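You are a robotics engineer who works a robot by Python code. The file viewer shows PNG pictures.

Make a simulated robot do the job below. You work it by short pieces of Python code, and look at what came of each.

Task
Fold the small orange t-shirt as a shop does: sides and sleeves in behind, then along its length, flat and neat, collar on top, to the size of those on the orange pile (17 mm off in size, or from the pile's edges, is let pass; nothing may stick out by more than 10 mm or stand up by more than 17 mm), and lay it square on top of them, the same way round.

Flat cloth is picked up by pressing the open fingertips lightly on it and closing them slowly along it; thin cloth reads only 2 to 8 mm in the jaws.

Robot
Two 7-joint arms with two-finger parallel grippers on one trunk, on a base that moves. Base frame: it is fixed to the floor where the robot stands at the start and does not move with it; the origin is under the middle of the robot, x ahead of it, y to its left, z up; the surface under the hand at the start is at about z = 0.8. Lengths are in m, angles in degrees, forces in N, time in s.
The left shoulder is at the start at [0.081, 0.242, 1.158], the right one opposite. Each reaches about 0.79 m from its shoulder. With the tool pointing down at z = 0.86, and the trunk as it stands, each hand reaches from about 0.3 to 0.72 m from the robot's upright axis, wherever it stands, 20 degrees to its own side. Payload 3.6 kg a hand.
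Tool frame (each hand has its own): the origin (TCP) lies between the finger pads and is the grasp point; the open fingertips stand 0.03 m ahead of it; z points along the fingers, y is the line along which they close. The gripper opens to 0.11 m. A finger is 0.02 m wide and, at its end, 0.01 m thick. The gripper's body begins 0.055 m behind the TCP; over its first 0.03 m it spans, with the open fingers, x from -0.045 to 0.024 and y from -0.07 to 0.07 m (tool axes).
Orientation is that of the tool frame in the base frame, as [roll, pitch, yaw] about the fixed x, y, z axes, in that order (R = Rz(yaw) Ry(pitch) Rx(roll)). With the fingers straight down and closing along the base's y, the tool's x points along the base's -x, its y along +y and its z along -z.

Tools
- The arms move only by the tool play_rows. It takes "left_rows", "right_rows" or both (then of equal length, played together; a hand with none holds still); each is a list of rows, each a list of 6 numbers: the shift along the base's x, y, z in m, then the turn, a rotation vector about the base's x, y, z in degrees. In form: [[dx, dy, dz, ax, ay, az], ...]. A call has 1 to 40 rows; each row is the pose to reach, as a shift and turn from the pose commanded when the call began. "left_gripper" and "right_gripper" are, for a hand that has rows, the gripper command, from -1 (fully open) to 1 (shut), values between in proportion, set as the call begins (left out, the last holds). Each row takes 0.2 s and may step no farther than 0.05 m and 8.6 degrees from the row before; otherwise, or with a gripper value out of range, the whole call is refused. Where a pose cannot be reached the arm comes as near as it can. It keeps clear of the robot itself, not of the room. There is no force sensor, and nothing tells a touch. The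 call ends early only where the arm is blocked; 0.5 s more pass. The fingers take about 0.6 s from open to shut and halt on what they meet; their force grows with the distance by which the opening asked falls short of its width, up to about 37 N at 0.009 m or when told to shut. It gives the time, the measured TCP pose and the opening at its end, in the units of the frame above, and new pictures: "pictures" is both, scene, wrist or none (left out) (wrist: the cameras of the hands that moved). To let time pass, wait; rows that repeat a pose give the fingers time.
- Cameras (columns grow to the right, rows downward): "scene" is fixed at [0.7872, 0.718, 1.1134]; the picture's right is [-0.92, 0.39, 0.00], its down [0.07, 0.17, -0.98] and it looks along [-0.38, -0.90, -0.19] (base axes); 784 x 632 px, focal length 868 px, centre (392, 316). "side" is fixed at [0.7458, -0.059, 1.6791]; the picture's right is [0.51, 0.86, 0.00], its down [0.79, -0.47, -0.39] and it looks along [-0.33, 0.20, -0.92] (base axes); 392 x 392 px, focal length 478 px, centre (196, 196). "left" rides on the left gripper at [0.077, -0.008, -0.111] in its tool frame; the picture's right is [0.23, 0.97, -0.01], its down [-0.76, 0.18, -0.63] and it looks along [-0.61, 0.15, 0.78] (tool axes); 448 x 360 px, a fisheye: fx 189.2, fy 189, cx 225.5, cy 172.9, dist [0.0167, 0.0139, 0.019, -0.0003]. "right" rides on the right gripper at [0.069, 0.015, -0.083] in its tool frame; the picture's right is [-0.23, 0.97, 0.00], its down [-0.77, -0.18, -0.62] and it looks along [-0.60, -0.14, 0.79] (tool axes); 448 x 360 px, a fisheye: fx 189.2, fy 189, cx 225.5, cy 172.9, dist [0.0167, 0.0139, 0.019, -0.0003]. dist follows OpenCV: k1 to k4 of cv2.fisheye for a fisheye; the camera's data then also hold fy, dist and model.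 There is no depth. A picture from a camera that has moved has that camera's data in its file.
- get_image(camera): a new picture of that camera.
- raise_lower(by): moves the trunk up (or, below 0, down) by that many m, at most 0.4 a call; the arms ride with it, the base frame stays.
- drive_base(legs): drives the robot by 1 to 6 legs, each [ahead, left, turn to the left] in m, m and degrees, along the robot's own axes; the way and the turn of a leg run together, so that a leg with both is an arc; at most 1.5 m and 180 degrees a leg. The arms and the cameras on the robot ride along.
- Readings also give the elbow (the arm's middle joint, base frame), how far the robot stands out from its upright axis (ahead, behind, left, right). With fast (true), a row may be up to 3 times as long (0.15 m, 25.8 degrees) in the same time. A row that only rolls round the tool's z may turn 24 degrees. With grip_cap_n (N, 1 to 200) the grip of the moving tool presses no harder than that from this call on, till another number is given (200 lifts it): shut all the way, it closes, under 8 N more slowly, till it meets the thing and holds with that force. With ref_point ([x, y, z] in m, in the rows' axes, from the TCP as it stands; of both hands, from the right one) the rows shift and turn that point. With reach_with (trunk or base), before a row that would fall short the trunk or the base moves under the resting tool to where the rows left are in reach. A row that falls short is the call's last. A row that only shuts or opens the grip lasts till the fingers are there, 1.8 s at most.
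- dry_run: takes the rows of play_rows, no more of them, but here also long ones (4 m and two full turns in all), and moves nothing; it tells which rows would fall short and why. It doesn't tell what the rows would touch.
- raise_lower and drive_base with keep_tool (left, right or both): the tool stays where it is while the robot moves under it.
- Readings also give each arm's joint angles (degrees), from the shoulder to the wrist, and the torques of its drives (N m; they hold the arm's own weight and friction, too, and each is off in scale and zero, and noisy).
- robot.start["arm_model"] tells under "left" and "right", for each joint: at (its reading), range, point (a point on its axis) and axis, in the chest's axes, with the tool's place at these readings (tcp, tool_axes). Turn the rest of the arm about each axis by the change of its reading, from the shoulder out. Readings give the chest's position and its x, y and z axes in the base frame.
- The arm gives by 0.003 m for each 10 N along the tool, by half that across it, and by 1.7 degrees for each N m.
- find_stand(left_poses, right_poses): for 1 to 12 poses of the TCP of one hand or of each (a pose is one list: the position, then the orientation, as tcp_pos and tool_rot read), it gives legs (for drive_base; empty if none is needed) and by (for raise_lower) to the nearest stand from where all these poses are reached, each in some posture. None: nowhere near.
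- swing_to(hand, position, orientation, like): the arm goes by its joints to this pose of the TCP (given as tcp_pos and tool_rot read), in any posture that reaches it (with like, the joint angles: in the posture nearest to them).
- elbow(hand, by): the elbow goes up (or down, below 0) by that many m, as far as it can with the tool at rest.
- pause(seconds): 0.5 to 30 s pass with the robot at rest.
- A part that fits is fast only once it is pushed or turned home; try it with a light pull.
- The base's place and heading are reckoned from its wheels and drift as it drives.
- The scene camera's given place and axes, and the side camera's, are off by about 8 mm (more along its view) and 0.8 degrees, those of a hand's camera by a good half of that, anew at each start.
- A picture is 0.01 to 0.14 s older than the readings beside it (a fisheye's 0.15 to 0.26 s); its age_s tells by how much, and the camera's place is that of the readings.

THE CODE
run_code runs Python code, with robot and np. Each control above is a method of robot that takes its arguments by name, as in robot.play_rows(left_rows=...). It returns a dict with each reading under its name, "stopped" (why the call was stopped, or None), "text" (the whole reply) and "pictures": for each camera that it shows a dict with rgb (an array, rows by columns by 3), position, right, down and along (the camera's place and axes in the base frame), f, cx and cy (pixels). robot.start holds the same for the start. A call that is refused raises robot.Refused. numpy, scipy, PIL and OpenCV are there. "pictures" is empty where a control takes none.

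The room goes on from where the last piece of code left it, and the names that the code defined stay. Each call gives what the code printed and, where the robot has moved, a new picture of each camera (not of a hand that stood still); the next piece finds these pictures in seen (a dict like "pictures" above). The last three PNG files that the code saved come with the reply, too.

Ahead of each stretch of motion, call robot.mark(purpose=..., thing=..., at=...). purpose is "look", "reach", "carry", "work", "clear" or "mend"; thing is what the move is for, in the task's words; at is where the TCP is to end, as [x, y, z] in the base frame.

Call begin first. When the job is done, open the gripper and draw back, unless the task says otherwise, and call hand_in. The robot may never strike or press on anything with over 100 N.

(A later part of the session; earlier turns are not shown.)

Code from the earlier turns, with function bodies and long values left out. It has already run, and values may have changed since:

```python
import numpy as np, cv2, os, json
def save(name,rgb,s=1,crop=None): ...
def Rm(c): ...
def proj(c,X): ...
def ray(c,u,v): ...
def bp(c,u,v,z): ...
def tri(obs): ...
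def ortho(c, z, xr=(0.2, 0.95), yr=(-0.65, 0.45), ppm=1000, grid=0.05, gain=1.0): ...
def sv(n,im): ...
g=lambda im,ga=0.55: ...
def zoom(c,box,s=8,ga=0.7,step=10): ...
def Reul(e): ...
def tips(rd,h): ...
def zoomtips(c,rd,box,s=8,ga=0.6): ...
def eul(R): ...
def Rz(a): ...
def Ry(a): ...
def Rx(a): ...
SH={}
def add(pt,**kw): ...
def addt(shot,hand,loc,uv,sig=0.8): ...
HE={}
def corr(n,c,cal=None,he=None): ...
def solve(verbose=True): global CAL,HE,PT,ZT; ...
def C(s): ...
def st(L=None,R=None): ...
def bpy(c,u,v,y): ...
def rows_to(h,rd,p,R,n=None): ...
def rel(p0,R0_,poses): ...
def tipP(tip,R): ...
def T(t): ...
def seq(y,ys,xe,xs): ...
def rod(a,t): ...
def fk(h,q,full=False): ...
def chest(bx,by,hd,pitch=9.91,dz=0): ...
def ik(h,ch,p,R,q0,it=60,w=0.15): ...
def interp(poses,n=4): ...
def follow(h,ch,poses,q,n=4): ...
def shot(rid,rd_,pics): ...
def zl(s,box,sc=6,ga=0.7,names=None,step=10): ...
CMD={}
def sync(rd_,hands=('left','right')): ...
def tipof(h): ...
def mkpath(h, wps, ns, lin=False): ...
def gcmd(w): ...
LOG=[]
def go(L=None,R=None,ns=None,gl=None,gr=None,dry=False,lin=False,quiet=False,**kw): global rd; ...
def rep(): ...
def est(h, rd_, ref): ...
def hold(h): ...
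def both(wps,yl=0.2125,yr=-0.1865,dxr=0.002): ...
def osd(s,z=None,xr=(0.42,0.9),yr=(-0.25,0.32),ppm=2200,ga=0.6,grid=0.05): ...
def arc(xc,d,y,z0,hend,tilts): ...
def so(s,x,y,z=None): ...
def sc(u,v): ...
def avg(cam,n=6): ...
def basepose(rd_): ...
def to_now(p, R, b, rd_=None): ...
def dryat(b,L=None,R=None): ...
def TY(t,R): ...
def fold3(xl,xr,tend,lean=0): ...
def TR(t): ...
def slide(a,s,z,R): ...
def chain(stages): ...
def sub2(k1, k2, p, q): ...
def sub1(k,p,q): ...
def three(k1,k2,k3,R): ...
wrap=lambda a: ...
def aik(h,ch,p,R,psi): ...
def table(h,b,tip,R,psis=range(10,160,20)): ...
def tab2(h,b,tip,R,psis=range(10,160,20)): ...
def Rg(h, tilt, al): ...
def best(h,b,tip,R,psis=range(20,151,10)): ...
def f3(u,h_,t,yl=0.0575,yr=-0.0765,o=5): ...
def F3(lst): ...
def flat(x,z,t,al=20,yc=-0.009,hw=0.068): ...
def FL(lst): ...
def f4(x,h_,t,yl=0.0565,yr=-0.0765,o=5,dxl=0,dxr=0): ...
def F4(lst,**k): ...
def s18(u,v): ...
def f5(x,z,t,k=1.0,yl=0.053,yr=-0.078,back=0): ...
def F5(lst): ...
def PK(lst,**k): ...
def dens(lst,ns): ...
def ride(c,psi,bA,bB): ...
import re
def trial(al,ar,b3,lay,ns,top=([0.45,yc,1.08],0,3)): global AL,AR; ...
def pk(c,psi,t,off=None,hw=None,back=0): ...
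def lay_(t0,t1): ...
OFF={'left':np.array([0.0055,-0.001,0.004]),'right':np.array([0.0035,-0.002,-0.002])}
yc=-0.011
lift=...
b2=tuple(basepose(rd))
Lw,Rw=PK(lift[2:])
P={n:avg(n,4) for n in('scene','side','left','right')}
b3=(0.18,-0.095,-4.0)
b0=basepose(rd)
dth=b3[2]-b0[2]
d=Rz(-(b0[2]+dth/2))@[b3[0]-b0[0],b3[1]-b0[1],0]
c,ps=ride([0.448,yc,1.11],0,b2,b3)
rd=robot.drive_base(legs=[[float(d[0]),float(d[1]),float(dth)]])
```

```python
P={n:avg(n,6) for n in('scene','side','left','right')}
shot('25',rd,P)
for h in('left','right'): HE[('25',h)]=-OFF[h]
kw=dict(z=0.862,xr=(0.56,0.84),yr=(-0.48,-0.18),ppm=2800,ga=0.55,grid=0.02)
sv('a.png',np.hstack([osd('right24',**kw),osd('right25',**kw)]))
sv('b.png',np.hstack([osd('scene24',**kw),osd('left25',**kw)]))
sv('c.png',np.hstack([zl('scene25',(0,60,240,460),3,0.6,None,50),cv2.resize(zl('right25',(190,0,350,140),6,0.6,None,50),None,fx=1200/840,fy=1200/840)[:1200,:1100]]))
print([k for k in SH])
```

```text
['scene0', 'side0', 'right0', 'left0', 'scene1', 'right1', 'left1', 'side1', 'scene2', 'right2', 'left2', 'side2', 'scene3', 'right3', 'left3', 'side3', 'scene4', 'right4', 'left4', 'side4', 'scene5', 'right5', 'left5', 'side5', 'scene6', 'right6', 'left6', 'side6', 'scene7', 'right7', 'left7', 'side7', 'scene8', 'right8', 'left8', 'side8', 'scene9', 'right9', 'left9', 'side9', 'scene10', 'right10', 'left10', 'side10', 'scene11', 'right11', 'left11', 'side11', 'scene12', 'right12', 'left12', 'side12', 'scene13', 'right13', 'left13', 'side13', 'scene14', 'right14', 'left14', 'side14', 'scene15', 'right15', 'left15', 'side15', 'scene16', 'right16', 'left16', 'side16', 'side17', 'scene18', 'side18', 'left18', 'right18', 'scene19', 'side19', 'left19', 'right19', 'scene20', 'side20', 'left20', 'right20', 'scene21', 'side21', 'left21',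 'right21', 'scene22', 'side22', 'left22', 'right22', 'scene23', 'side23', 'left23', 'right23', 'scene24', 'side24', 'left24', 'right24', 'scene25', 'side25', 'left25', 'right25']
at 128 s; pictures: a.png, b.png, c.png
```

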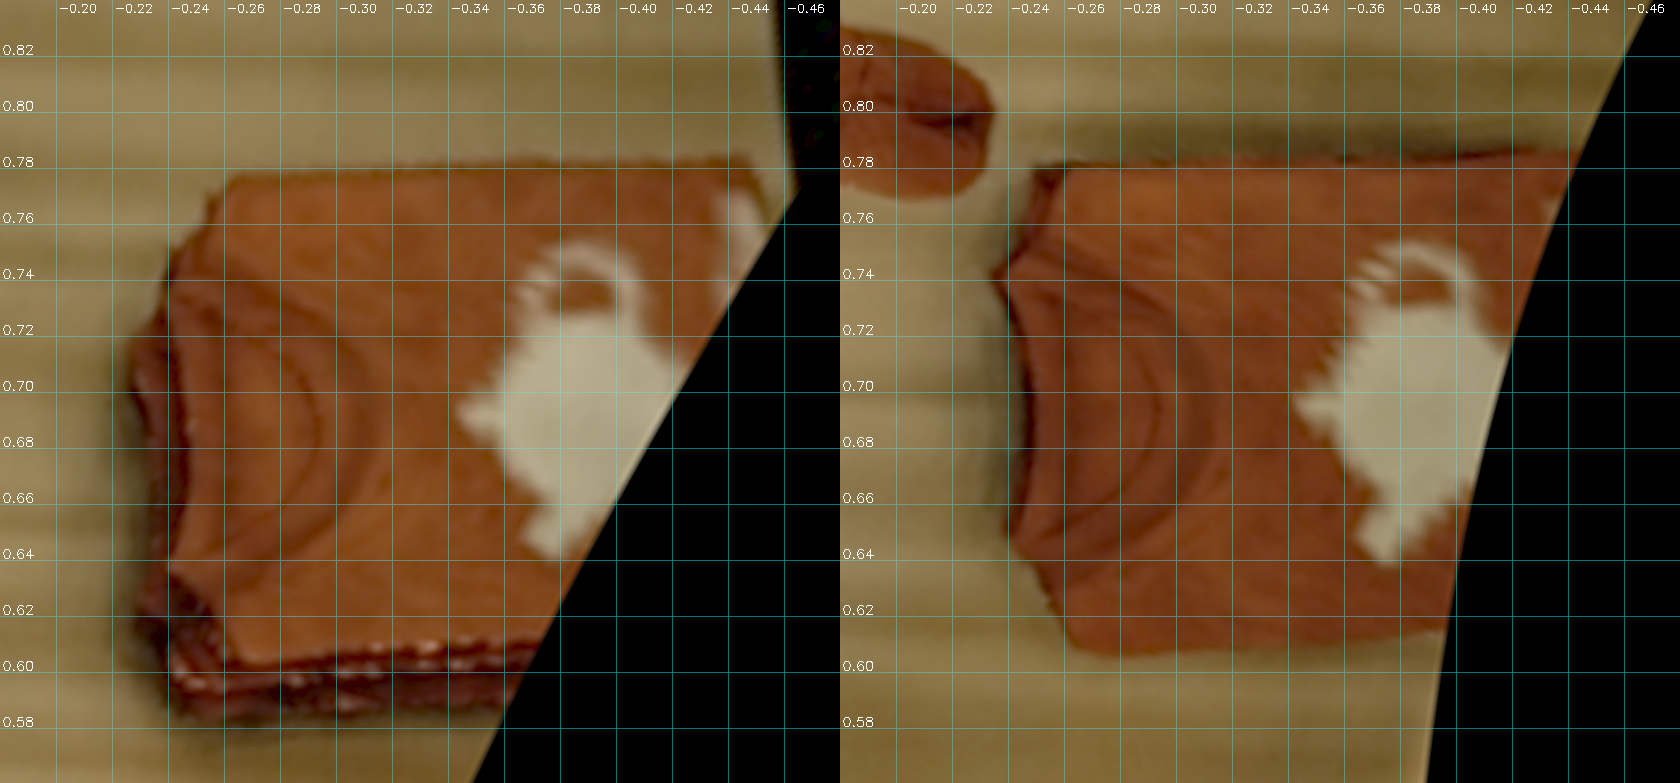

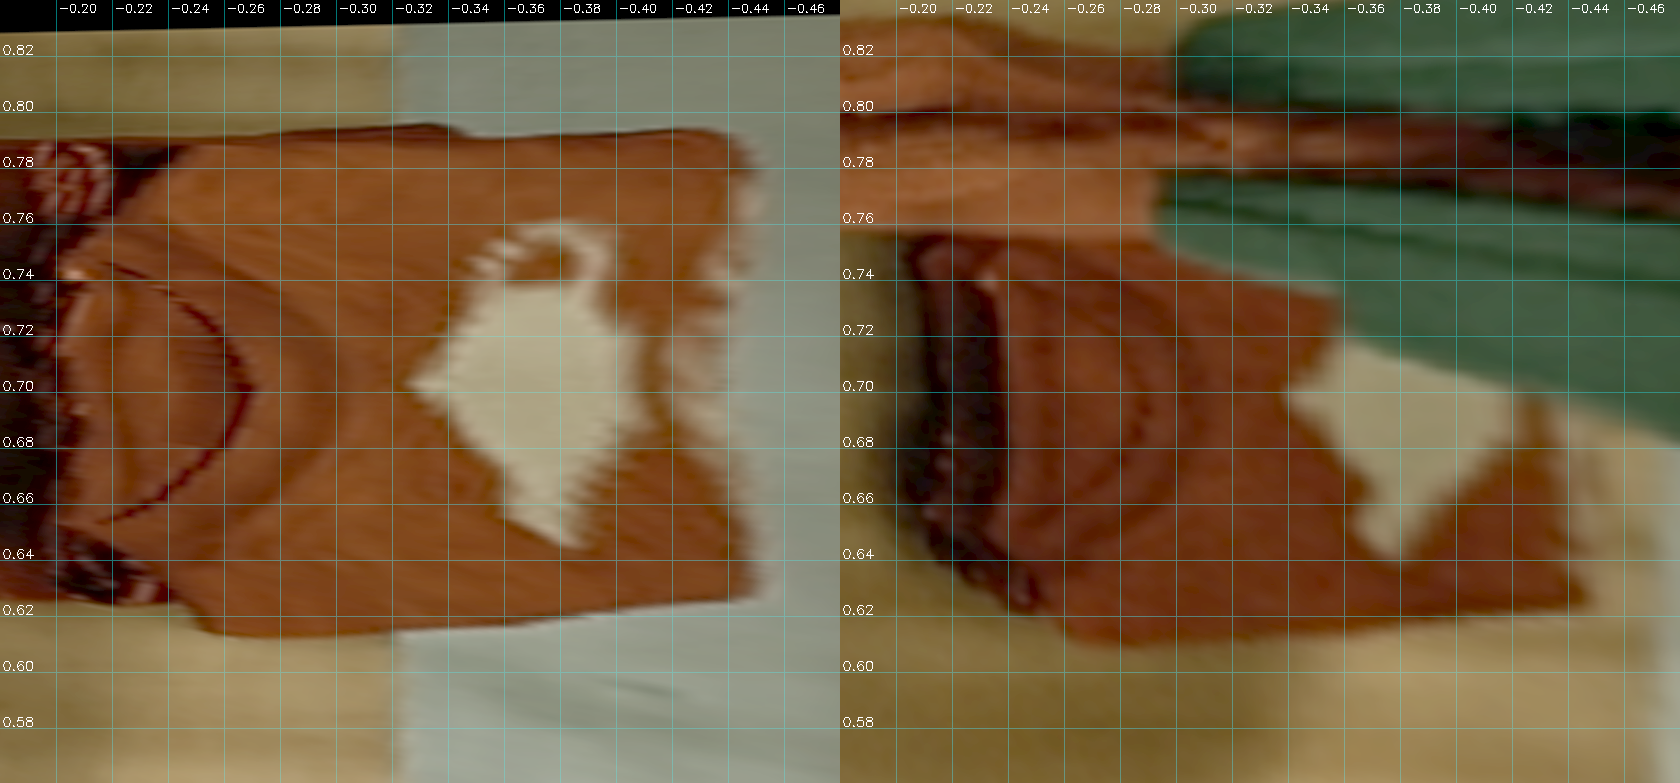

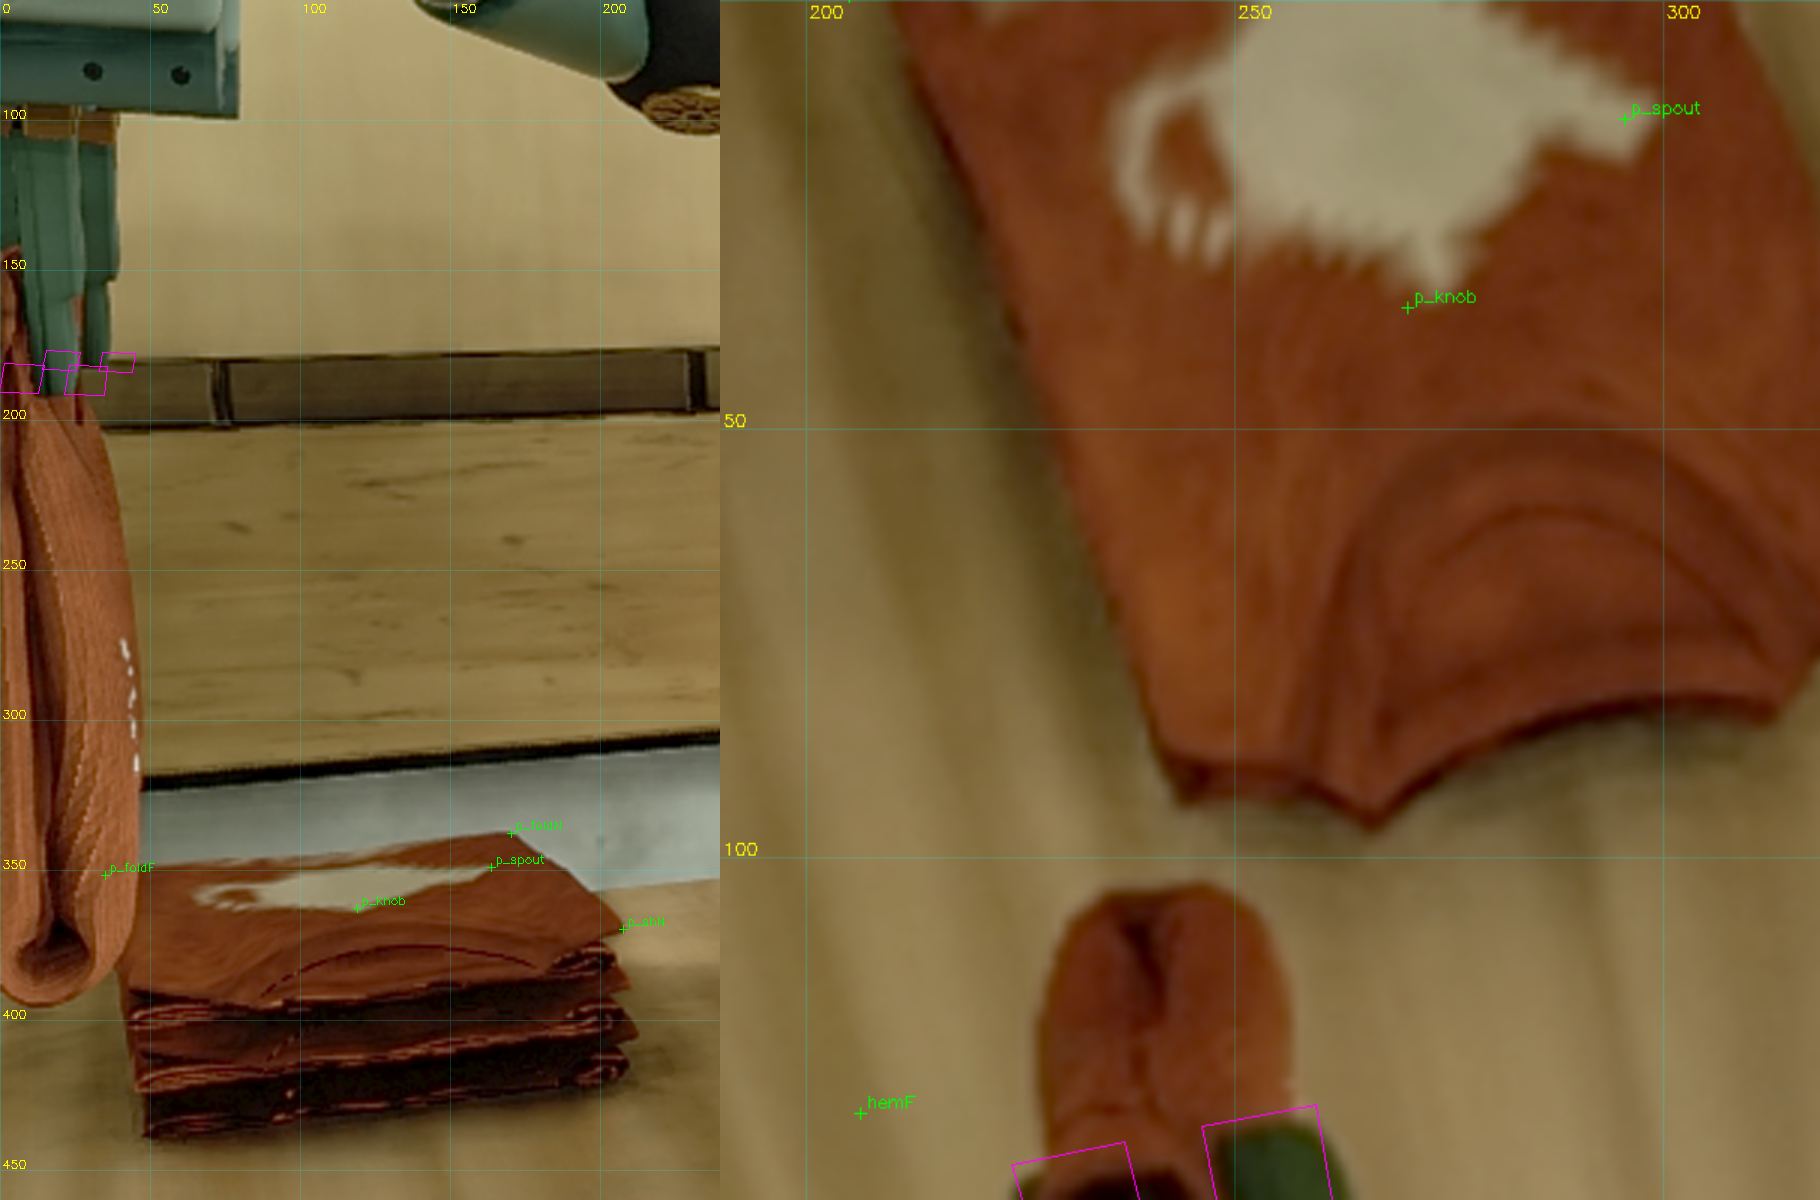

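```python
OFF={'left':np.array([-0.001,-0.001,0.004]),'right':np.array([-0.003,-0.003,-0.002])}
c0=(tipof('left')-OFF['left']+tipof('right')-OFF['right'])/2; print(c0)
wp=[(c0,-4.3,3),([0.745,-0.25,1.088],42,-8),([0.712,-0.37,1.08],88,-20),([0.709,-0.425,1.062],92,-23)]
D=dens(wp,[2,2,1]); Lw,Rw=PK(D); ns=[5,4,4,4,5]
go(Lw,Rw,ns,dry=True)
rest=[([0.709,-0.43,1.04],92,-26),([0.706,-0.36,1.005],92,-42),([0.704,-0.30,0.945],92,-54),([0.702,-0.276,0.885],92,-64),([0.70,-0.22,0.93],92,-64)]
L2,R2=PK(rest); go(Lw+L2,Rw+R2,ns+[2,4,4,4,3],dry=True)
```

```text
[ 0.7943178  -0.14534267  1.08031156]
left hand would fall short: row 22 (row 22: joint 2 at its end (1 is at the shoulder); short by 0.007 m and 1.0 degrees; no clear posture reaches the last pose from here; it does with the base 0.1 m ahead and 0.0 to the left and the trunk moved by -0.15; with reach_with the robot looks for a place from which the rows are in reach)
left hand would fall short: row 22, 23 (row 22: joint 2 at its end (1 is at the shoulder); short by 0.009 m and 1.0 degrees; another posture of the arm reaches the last pose; with reach_with the robot looks for a place from which the rows are in reach)
at 128 s; pictures: scene, side
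```

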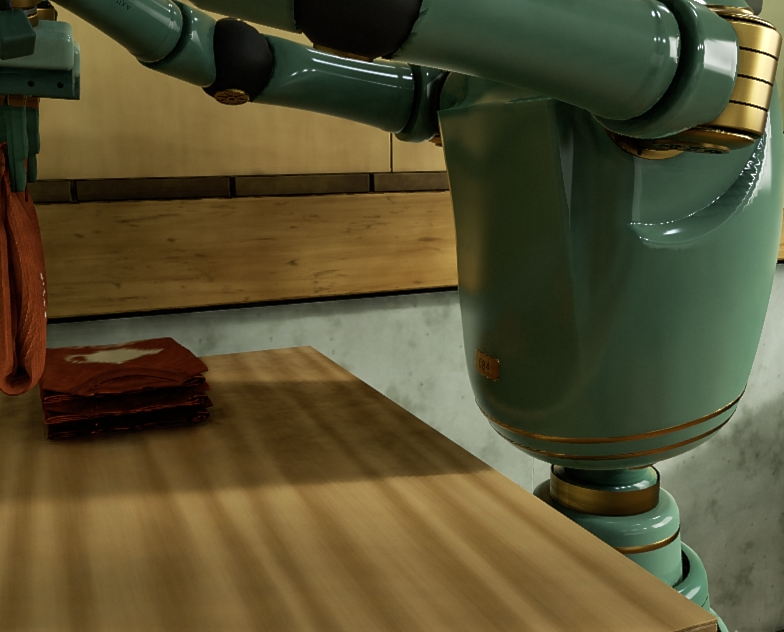

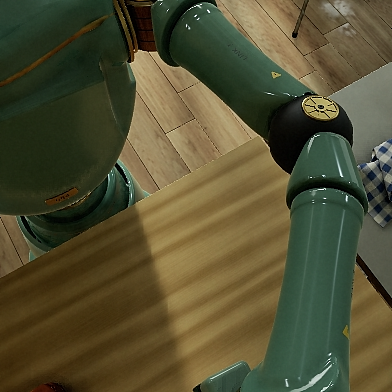

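```python
def dr(Lw,Rw,ns):
    a={}
    for h,w in(('left',Lw),('right',Rw)): a[h+'_rows']=rel(*CMD[h],mkpath(h,w,ns))
    t=robot.dry_run(**a)['text']
    return ' || '.join(re.sub(r'; with reach_with.*','',l)[:150] for l in t.split('\n'))
for y0 in(-0.41,-0.42,-0.43):
  for t0 in(26,30,34):
    wp=[(c0,-4.3,3),([0.745,-0.25,1.088],42,-8),([0.712,-0.36,1.08],88,-t0+5),([0.709,y0,1.058],92,-t0)]
    Lw,Rw=PK(dens(wp,[2,2,1]))
    rest=[([0.709,y0-0.004,1.038],92,-t0-2),([0.706,-0.36,1.005],92,-44),([0.704,-0.30,0.945],92,-55),([0.702,-0.276,0.885],92,-64),([0.70,-0.22,0.93],92,-64)]
    L2,R2=PK(rest); print(y0,t0,dr(Lw+L2,Rw+R2,ns+[2,4,4,4,3]))
```

```text
-0.41 26 every row is in reach
-0.41 30 every row is in reach
-0.41 34 every row is in reach
-0.42 26 every row is in reach
-0.42 30 every row is in reach
-0.42 34 every row is in reach
-0.43 26 every row is in reach
-0.43 30 every row is in reach
-0.43 34 every row is in reach
at 128 s; pictures: scene, side
```

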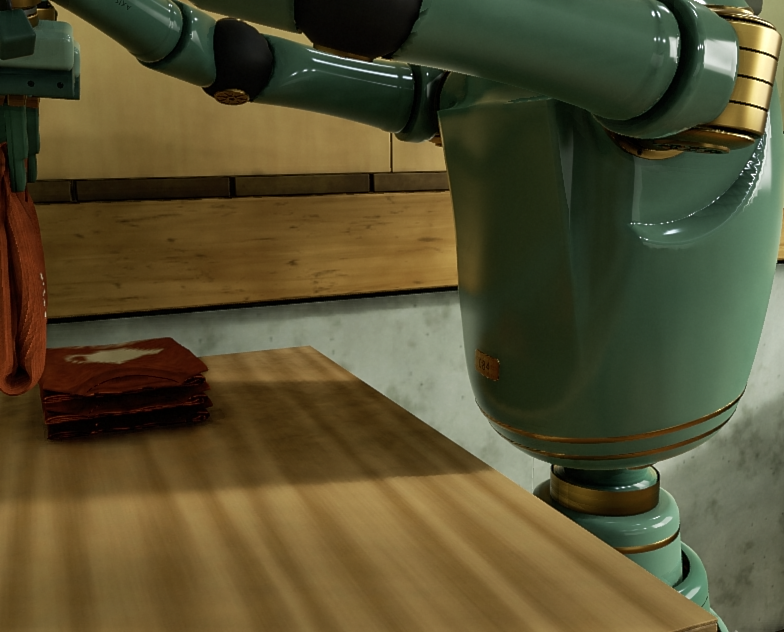

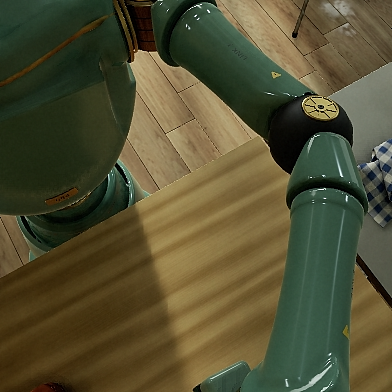

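```python
t0=27
wp=[(c0,-4.3,3),([0.745,-0.25,1.088],42,-8),([0.712,-0.36,1.08],88,-t0+5),([0.709,-0.415,1.06],92,-t0)]
Lw,Rw=PK(dens(wp,[2,2,1])); ns=[5,4,4,4,5]
print(dr(Lw,Rw,ns))
robot.mark(purpose='carry',thing='small orange t-shirt',at=[0.70,-0.402,1.085])
go(Lw,Rw,ns)
P={n:avg(n,5) for n in('scene','side','left','right')}
shot('26',rd,P)
for h in('left','right'): HE[('26',h)]=-OFF[h]
sv('a.png',zl('scene26',(0,120,280,460),3,0.6,None,50))
sv('b.png',np.hstack([zl('left26',(0,0,448,360),2,0.6,None,50),zl('right26',(0,0,448,360),2,0.6,None,50)]))
```

```text
every row is in reach
t 132.5 chest [0.2396, -0.0969, 1.1608] []
left tip [ 0.6412 -0.4184  1.0643] dev mm [-0.2 -0.2  0.4] rot [ 0.2  0.2 -0.1] w 0.0063 q [ 127.  -22. -106.   68.  110.  -51.  122.] tq [9.06, 4.21, 8.5, -5.01, -0.33, 0.3, 0.17] el [ 0.52 -0.01  1.28]
right tip [ 0.772  -0.4157  1.0578] dev mm [-0.4 -0.  -0.2] rot [-0.   0.  -0.1] w 0.0066 q [  97.   36.  -66.   85.  117. -142.  -94.] tq [15.64, 0.26, 7.69, -0.48, -0.21, -0.34, -0.11] el [ 0.5  -0.52  1.16]
at 133 s; pictures: scene, right, left, side, a.png, b.png
```

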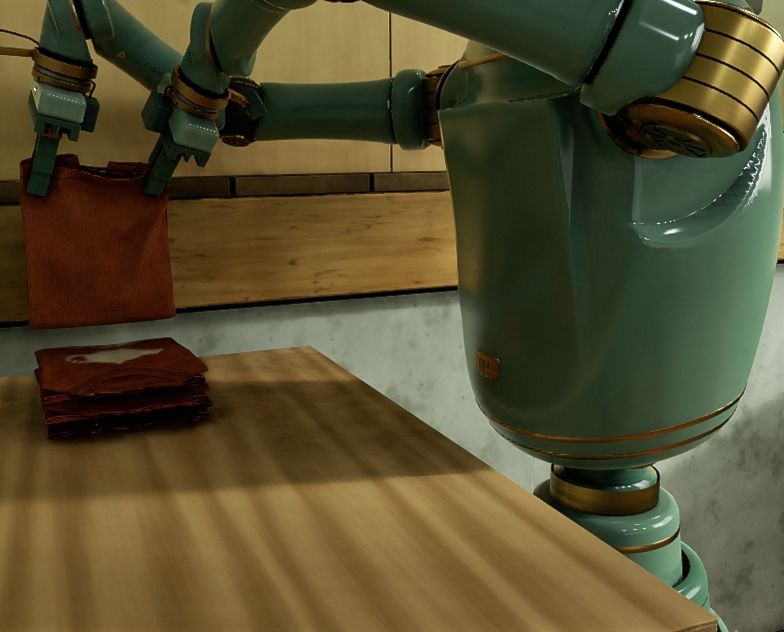

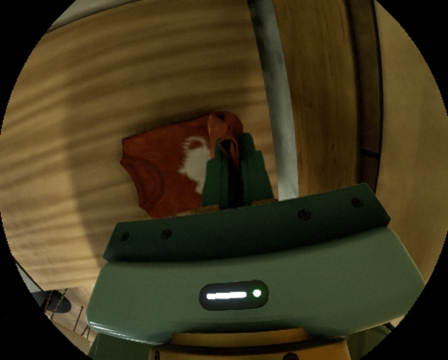

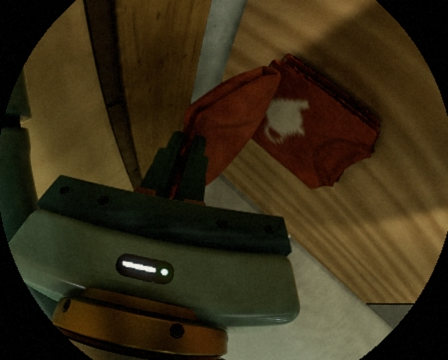

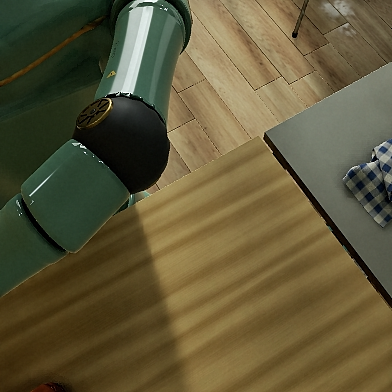

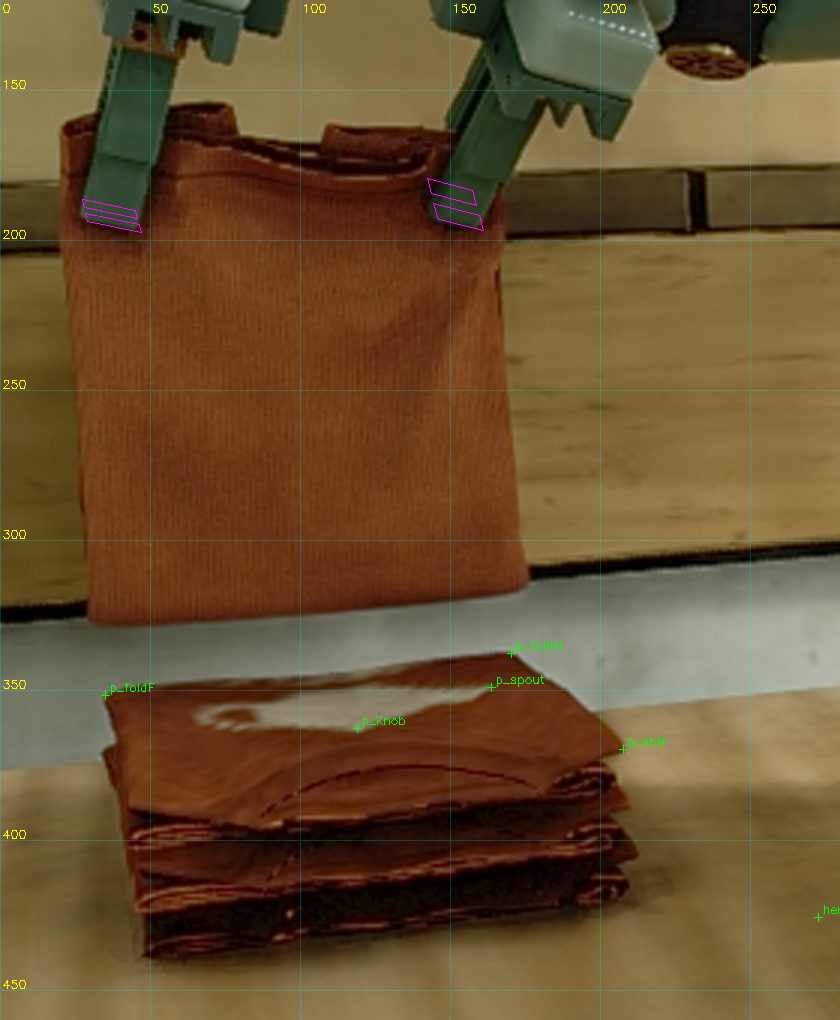

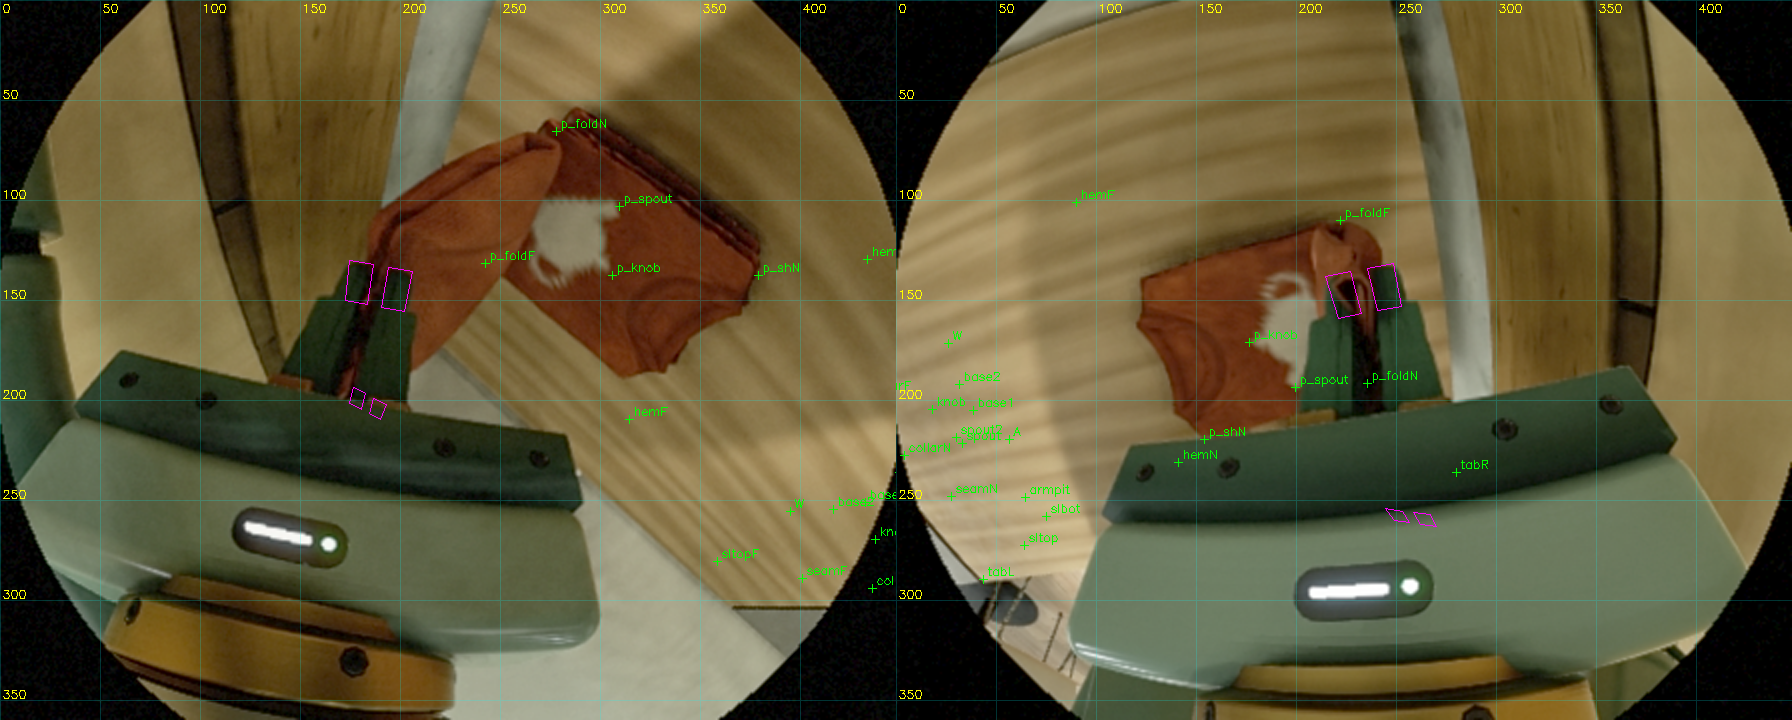

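```python
sv('a.png',np.hstack([zl('left26',(230,40,330,140),9,0.55,['p_foldN','p_spout','p_knob','p_foldF'],10),zl('right26',(170,90,270,190),9,0.55,['p_foldN','p_spout','p_knob','p_foldF'],10)]))
kw=dict(z=0.862,xr=(0.56,0.84),yr=(-0.50,-0.20),ppm=2800,ga=0.55,grid=0.02)
sv('b.png',np.hstack([osd('left26',**kw),osd('right26',**kw)]))
print(tri([(C('scene26'),175,317),(C('left26'),277,72)]))
print(tri([(C('scene26'),30,328),(C('right26'),222,114)]))
for u,v in((175,317),(30,328),(168,200),(20,200),(171,338),(35,351)): print(u,v,[bpy(C('scene26'),u,v,y).round(4) for y in(-0.42,-0.445)])
```

```text
(array([ 0.62227008, -0.43091478,  0.89285855]), [array([-0.7, -0.4]), array([ 0.6, -0.4])])
(array([ 0.7930276 , -0.44082464,  0.89201958]), [array([ 3.4, -0.6]), array([-0.6, -2.3])])
175 317 [array([ 0.6229, -0.42  ,  0.8944]), array([ 0.6193, -0.445 ,  0.8896])]
30 328 [array([ 0.7967, -0.42  ,  0.8957]), array([ 0.797 , -0.445 ,  0.8909])]
168 200 [array([ 0.623 , -0.42  ,  1.0449]), array([ 0.6193, -0.445 ,  1.0434])]
20 200 [array([ 0.7947, -0.42  ,  1.0506]), array([ 0.7949, -0.445 ,  1.0492])]
171 338 [array([ 0.6296, -0.42  ,  0.8672]), array([ 0.6261, -0.445 ,  0.8617])]
35 351 [array([ 0.7935, -0.42  ,  0.8665]), array([ 0.7937, -0.445 ,  0.8611])]
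at 133 s; pictures: a.png, b.png
```

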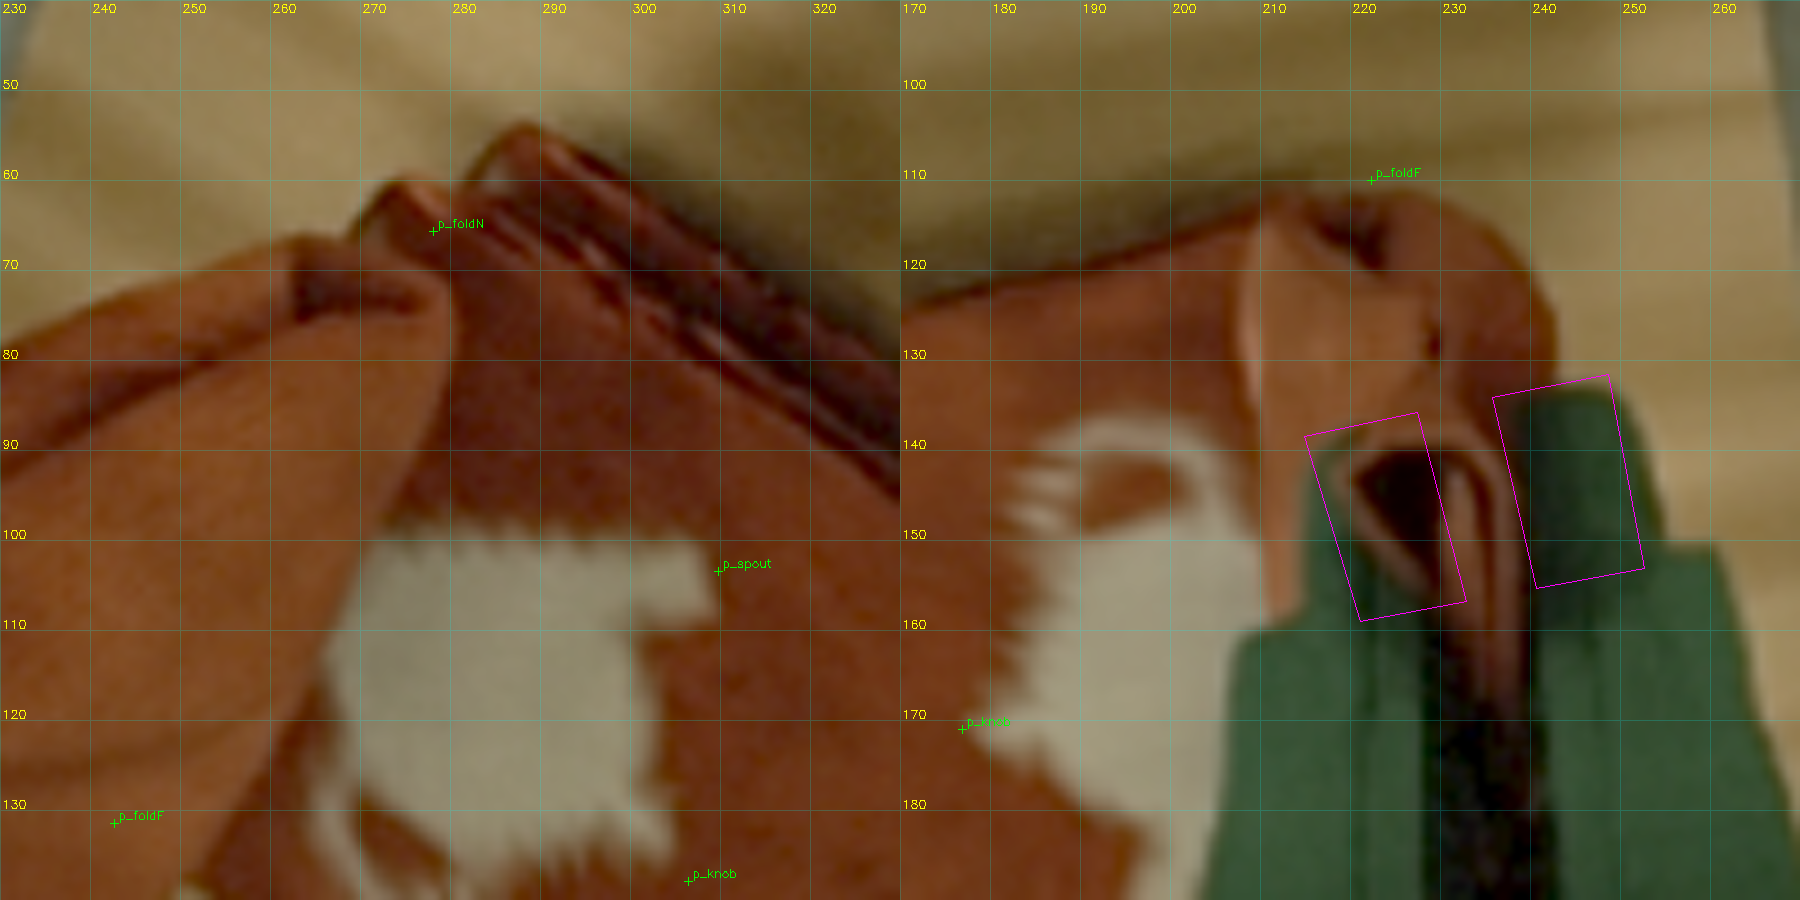

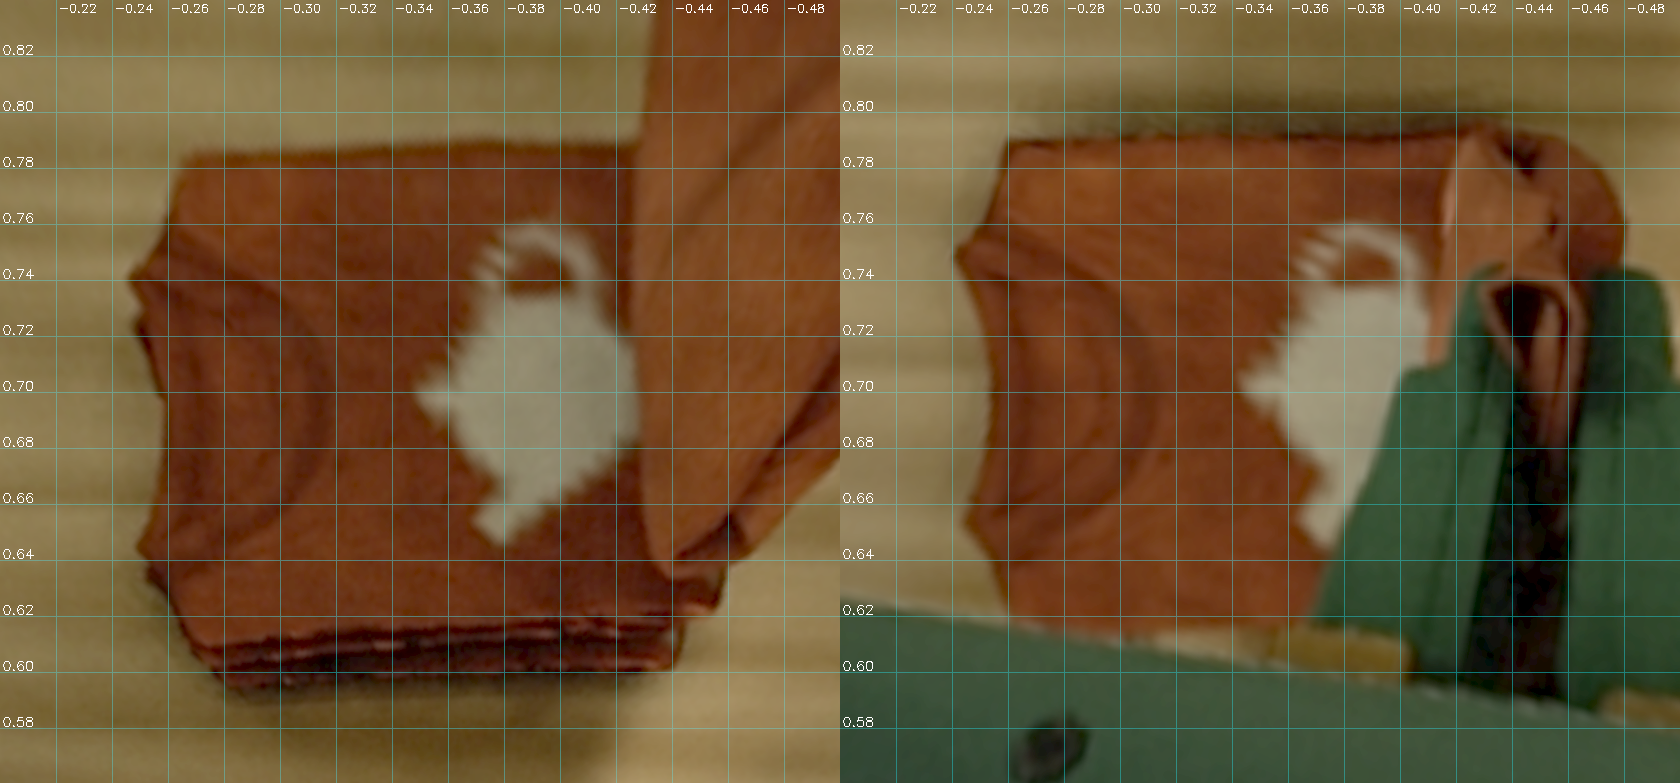

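```python
lay=[([0.7095,-0.432,1.034],92,-33),([0.708,-0.389,1.014],92,-39),([0.7055,-0.344,0.982],92,-46),([0.703,-0.306,0.941],92,-55),([0.7005,-0.281,0.886],92,-64)]
Lw,Rw=PK(lay); ns=[5,4,3,3,5]
L2,R2=PK([([0.70,-0.281,0.889],92,-64),([0.695,-0.225,0.905],92,-64),([0.69,-0.19,0.96],92,-60)])
t=dr(Lw+L2,Rw+R2,ns+[1,4,3]); print(t)
assert t=='every row is in reach'
robot.mark(purpose='carry',thing='small orange t-shirt',at=[0.692,-0.255,0.899])
go(Lw,Rw,ns)
P={n:avg(n,5) for n in('scene','side','left','right')}
shot('27',rd,P)
for h in('left','right'): HE[('27',h)]=-OFF[h]
pn=['p_foldN','p_spout','p_knob','p_foldF','p_shN']
sv('a.png',zl('scene27',(0,240,300,460),5,0.6,pn,50))
sv('b.png',np.hstack([zl('left27',(0,0,448,360),2,0.6,pn,50),zl('right27',(0,0,448,360),2,0.6,pn,50)]))
```

```text
every row is in reach
t 137.9 chest [0.2397, -0.097, 1.1604] []
left tip [ 0.6329 -0.2846  0.8904] dev mm [-0.1 -0.3  0.3] rot [-0.  -0.2  0. ] w 0.0062 q [ 60.  18. -85. 104.   8. -29. 145.] tq [8.21, -2.53, 9.22, 4.78, -0.37, 0.3, 0.2] el [0.51 0.2  0.96]
right tip [ 0.7635 -0.2813  0.8837] dev mm [-0.6  0.4 -0.3] rot [-0.2  0.   0.2] w 0.0066 q [  92.    2. -107.   67.  105. -142.  -71.] tq [15.12, -0.46, 6.45, -1.52, -0.42, -0.75, -0.12] el [ 0.55 -0.34  1.1 ]
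at 138 s; pictures: scene, right, left, side, a.png, b.png
```

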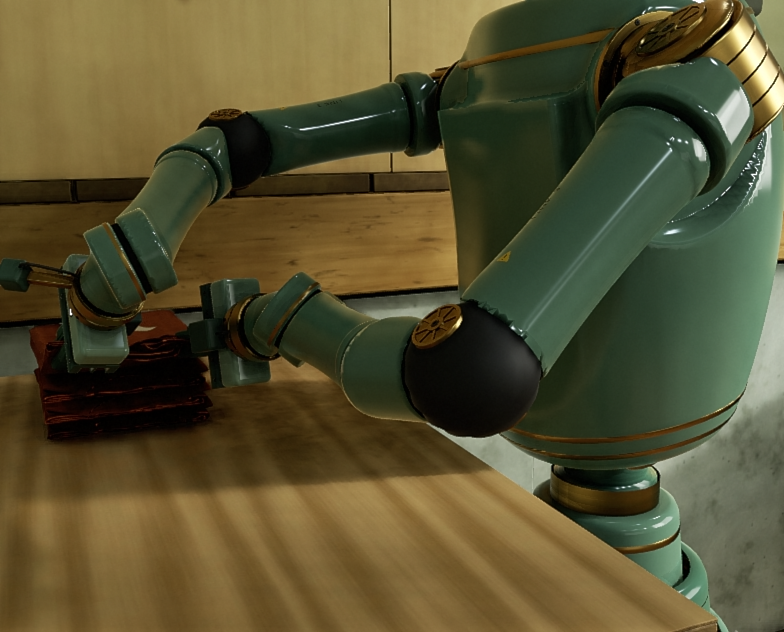

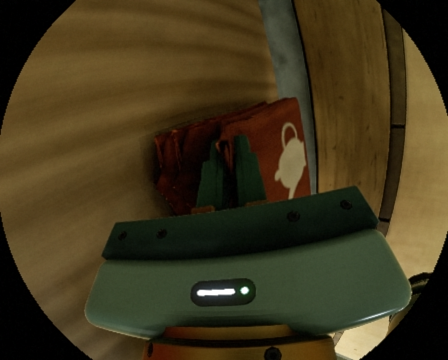

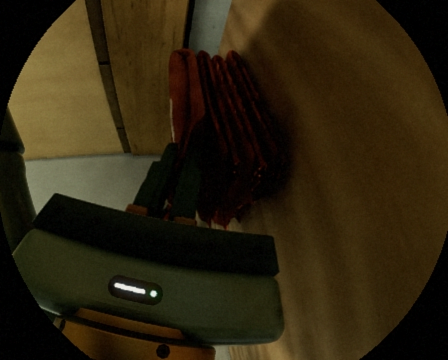

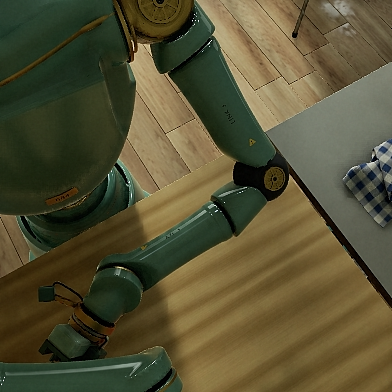

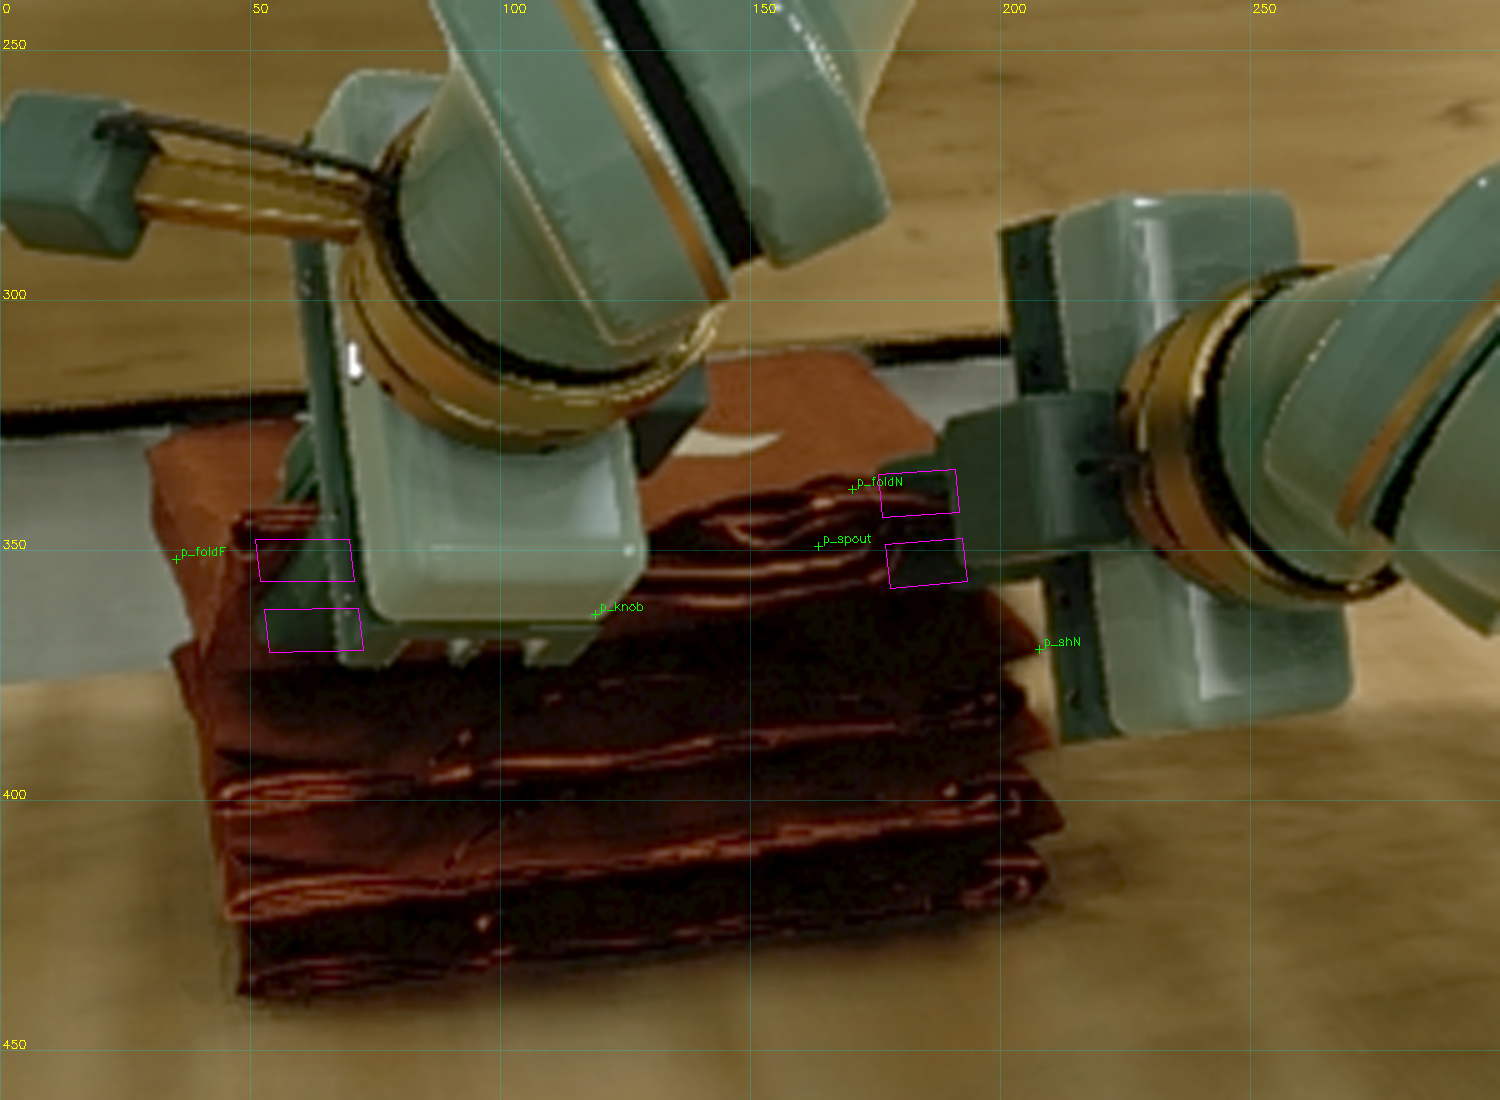

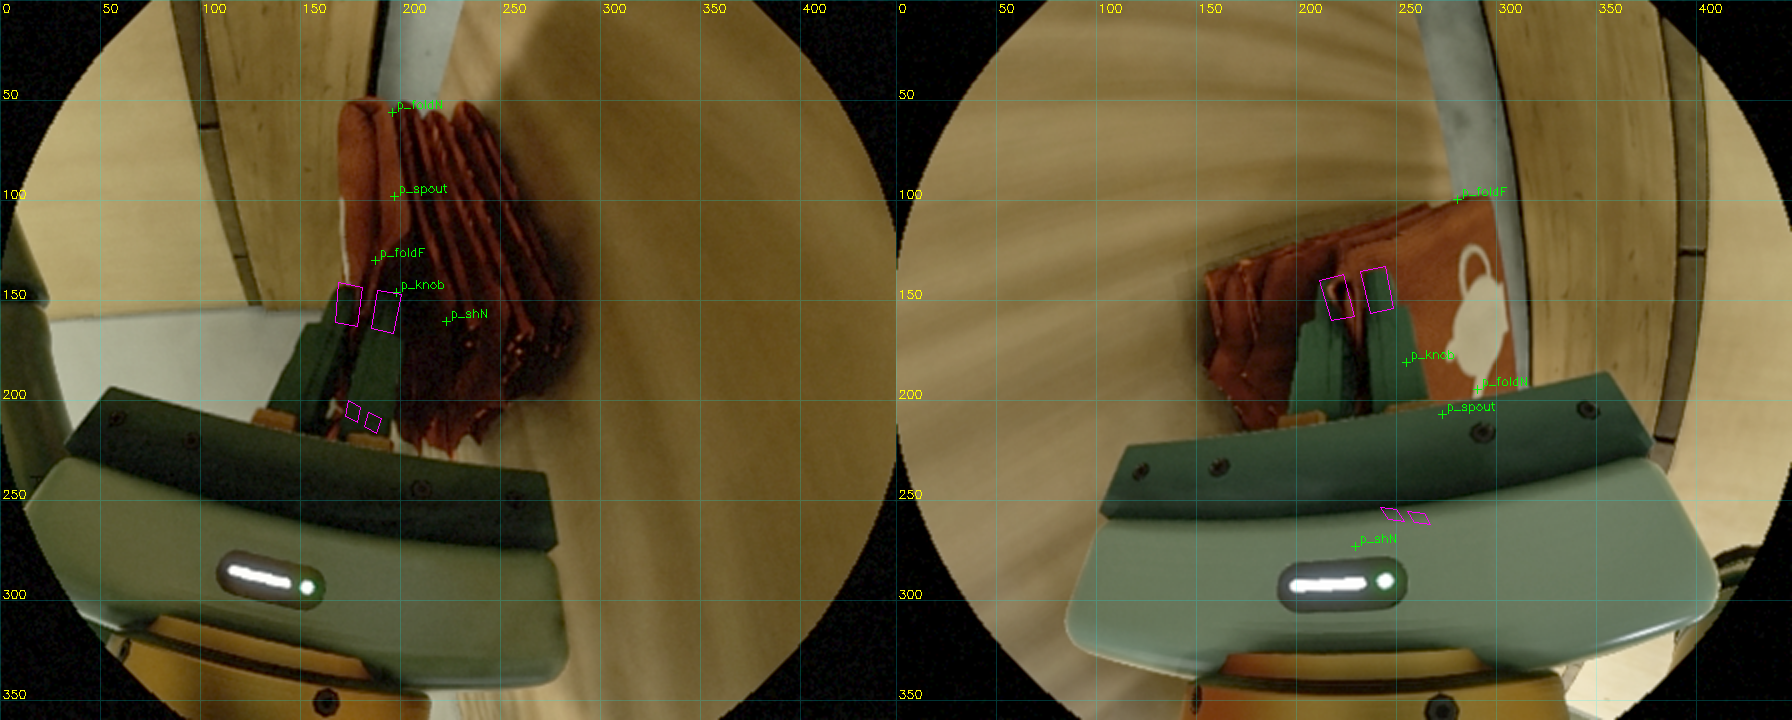

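```python
P={n:avg(n,14) for n in('left','right')}; shot('27',rd,P)
def vort(s,x0,x1,yr=(-0.49,-0.19),zr=(0.79,0.93),ppm=5000,ga=0.45,grid=0.01):
    c=C(s); ys=yr[1]-(np.arange(int((yr[1]-yr[0])*ppm))+.5)/ppm; zs=zr[1]-(np.arange(int((zr[1]-zr[0])*ppm))+.5)/ppm
    Y,Z=np.meshgrid(ys,zs); X=x0+(x1-x0)*(Y+0.26)/(-0.445+0.26)
    uv=proj(c,np.stack([X,Y,Z],-1)).astype(np.float32); o=0.5*(c.get('model')!='fisheye')
    im=g(cv2.remap(np.array(c['rgb']),uv[...,0]-o,uv[...,1]-o,cv2.INTER_CUBIC),ga); ov=im.copy()
    for z in np.arange(zr[0],zr[1],grid):
        r=int(round((zr[1]-z)*ppm)); cv2.line(ov,(0,r),(im.shape[1],r),(0,255,255),1)
        for q in(im,ov): cv2.putText(q,'%.2f'%z,(2,r-2),0,0.45,(255,255,255),1)
    for y in np.arange(yr[0],yr[1],grid):
        k=int(round((yr[1]-y)*ppm)); cv2.line(ov,(k,0),(k,im.shape[0]),(0,255,255),1)
        for q in(im,ov): cv2.putText(q,'%.2f'%y,(k+2,12),0,0.4,(255,255,255),1)
    return cv2.addWeighted(im,0.85,ov,0.15,0)
sv('a.png',vort('left27',0.613,0.622))
sv('b.png',np.hstack([zoom(P['left'],(150,35,300,240),6,0.42,50),zoom(P['right'],(145,60,320,265),6,0.45,50)]))
sv('c.png',np.hstack([osd('right27',z=0.888,xr=(0.58,0.84),yr=(-0.50,-0.20),ppm=2800,ga=0.5,grid=0.02),osd('right27',z=0.86,xr=(0.58,0.84),yr=(-0.50,-0.20),ppm=2800,ga=0.5,grid=0.02)]))
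print(C('left27')['position'],C('right27')['position'])
```

```text
[ 0.50021099 -0.19404541  0.89876247] [ 0.80212982 -0.16562527  0.9841001 ]
at 138 s; pictures: a.png, b.png, c.png
```

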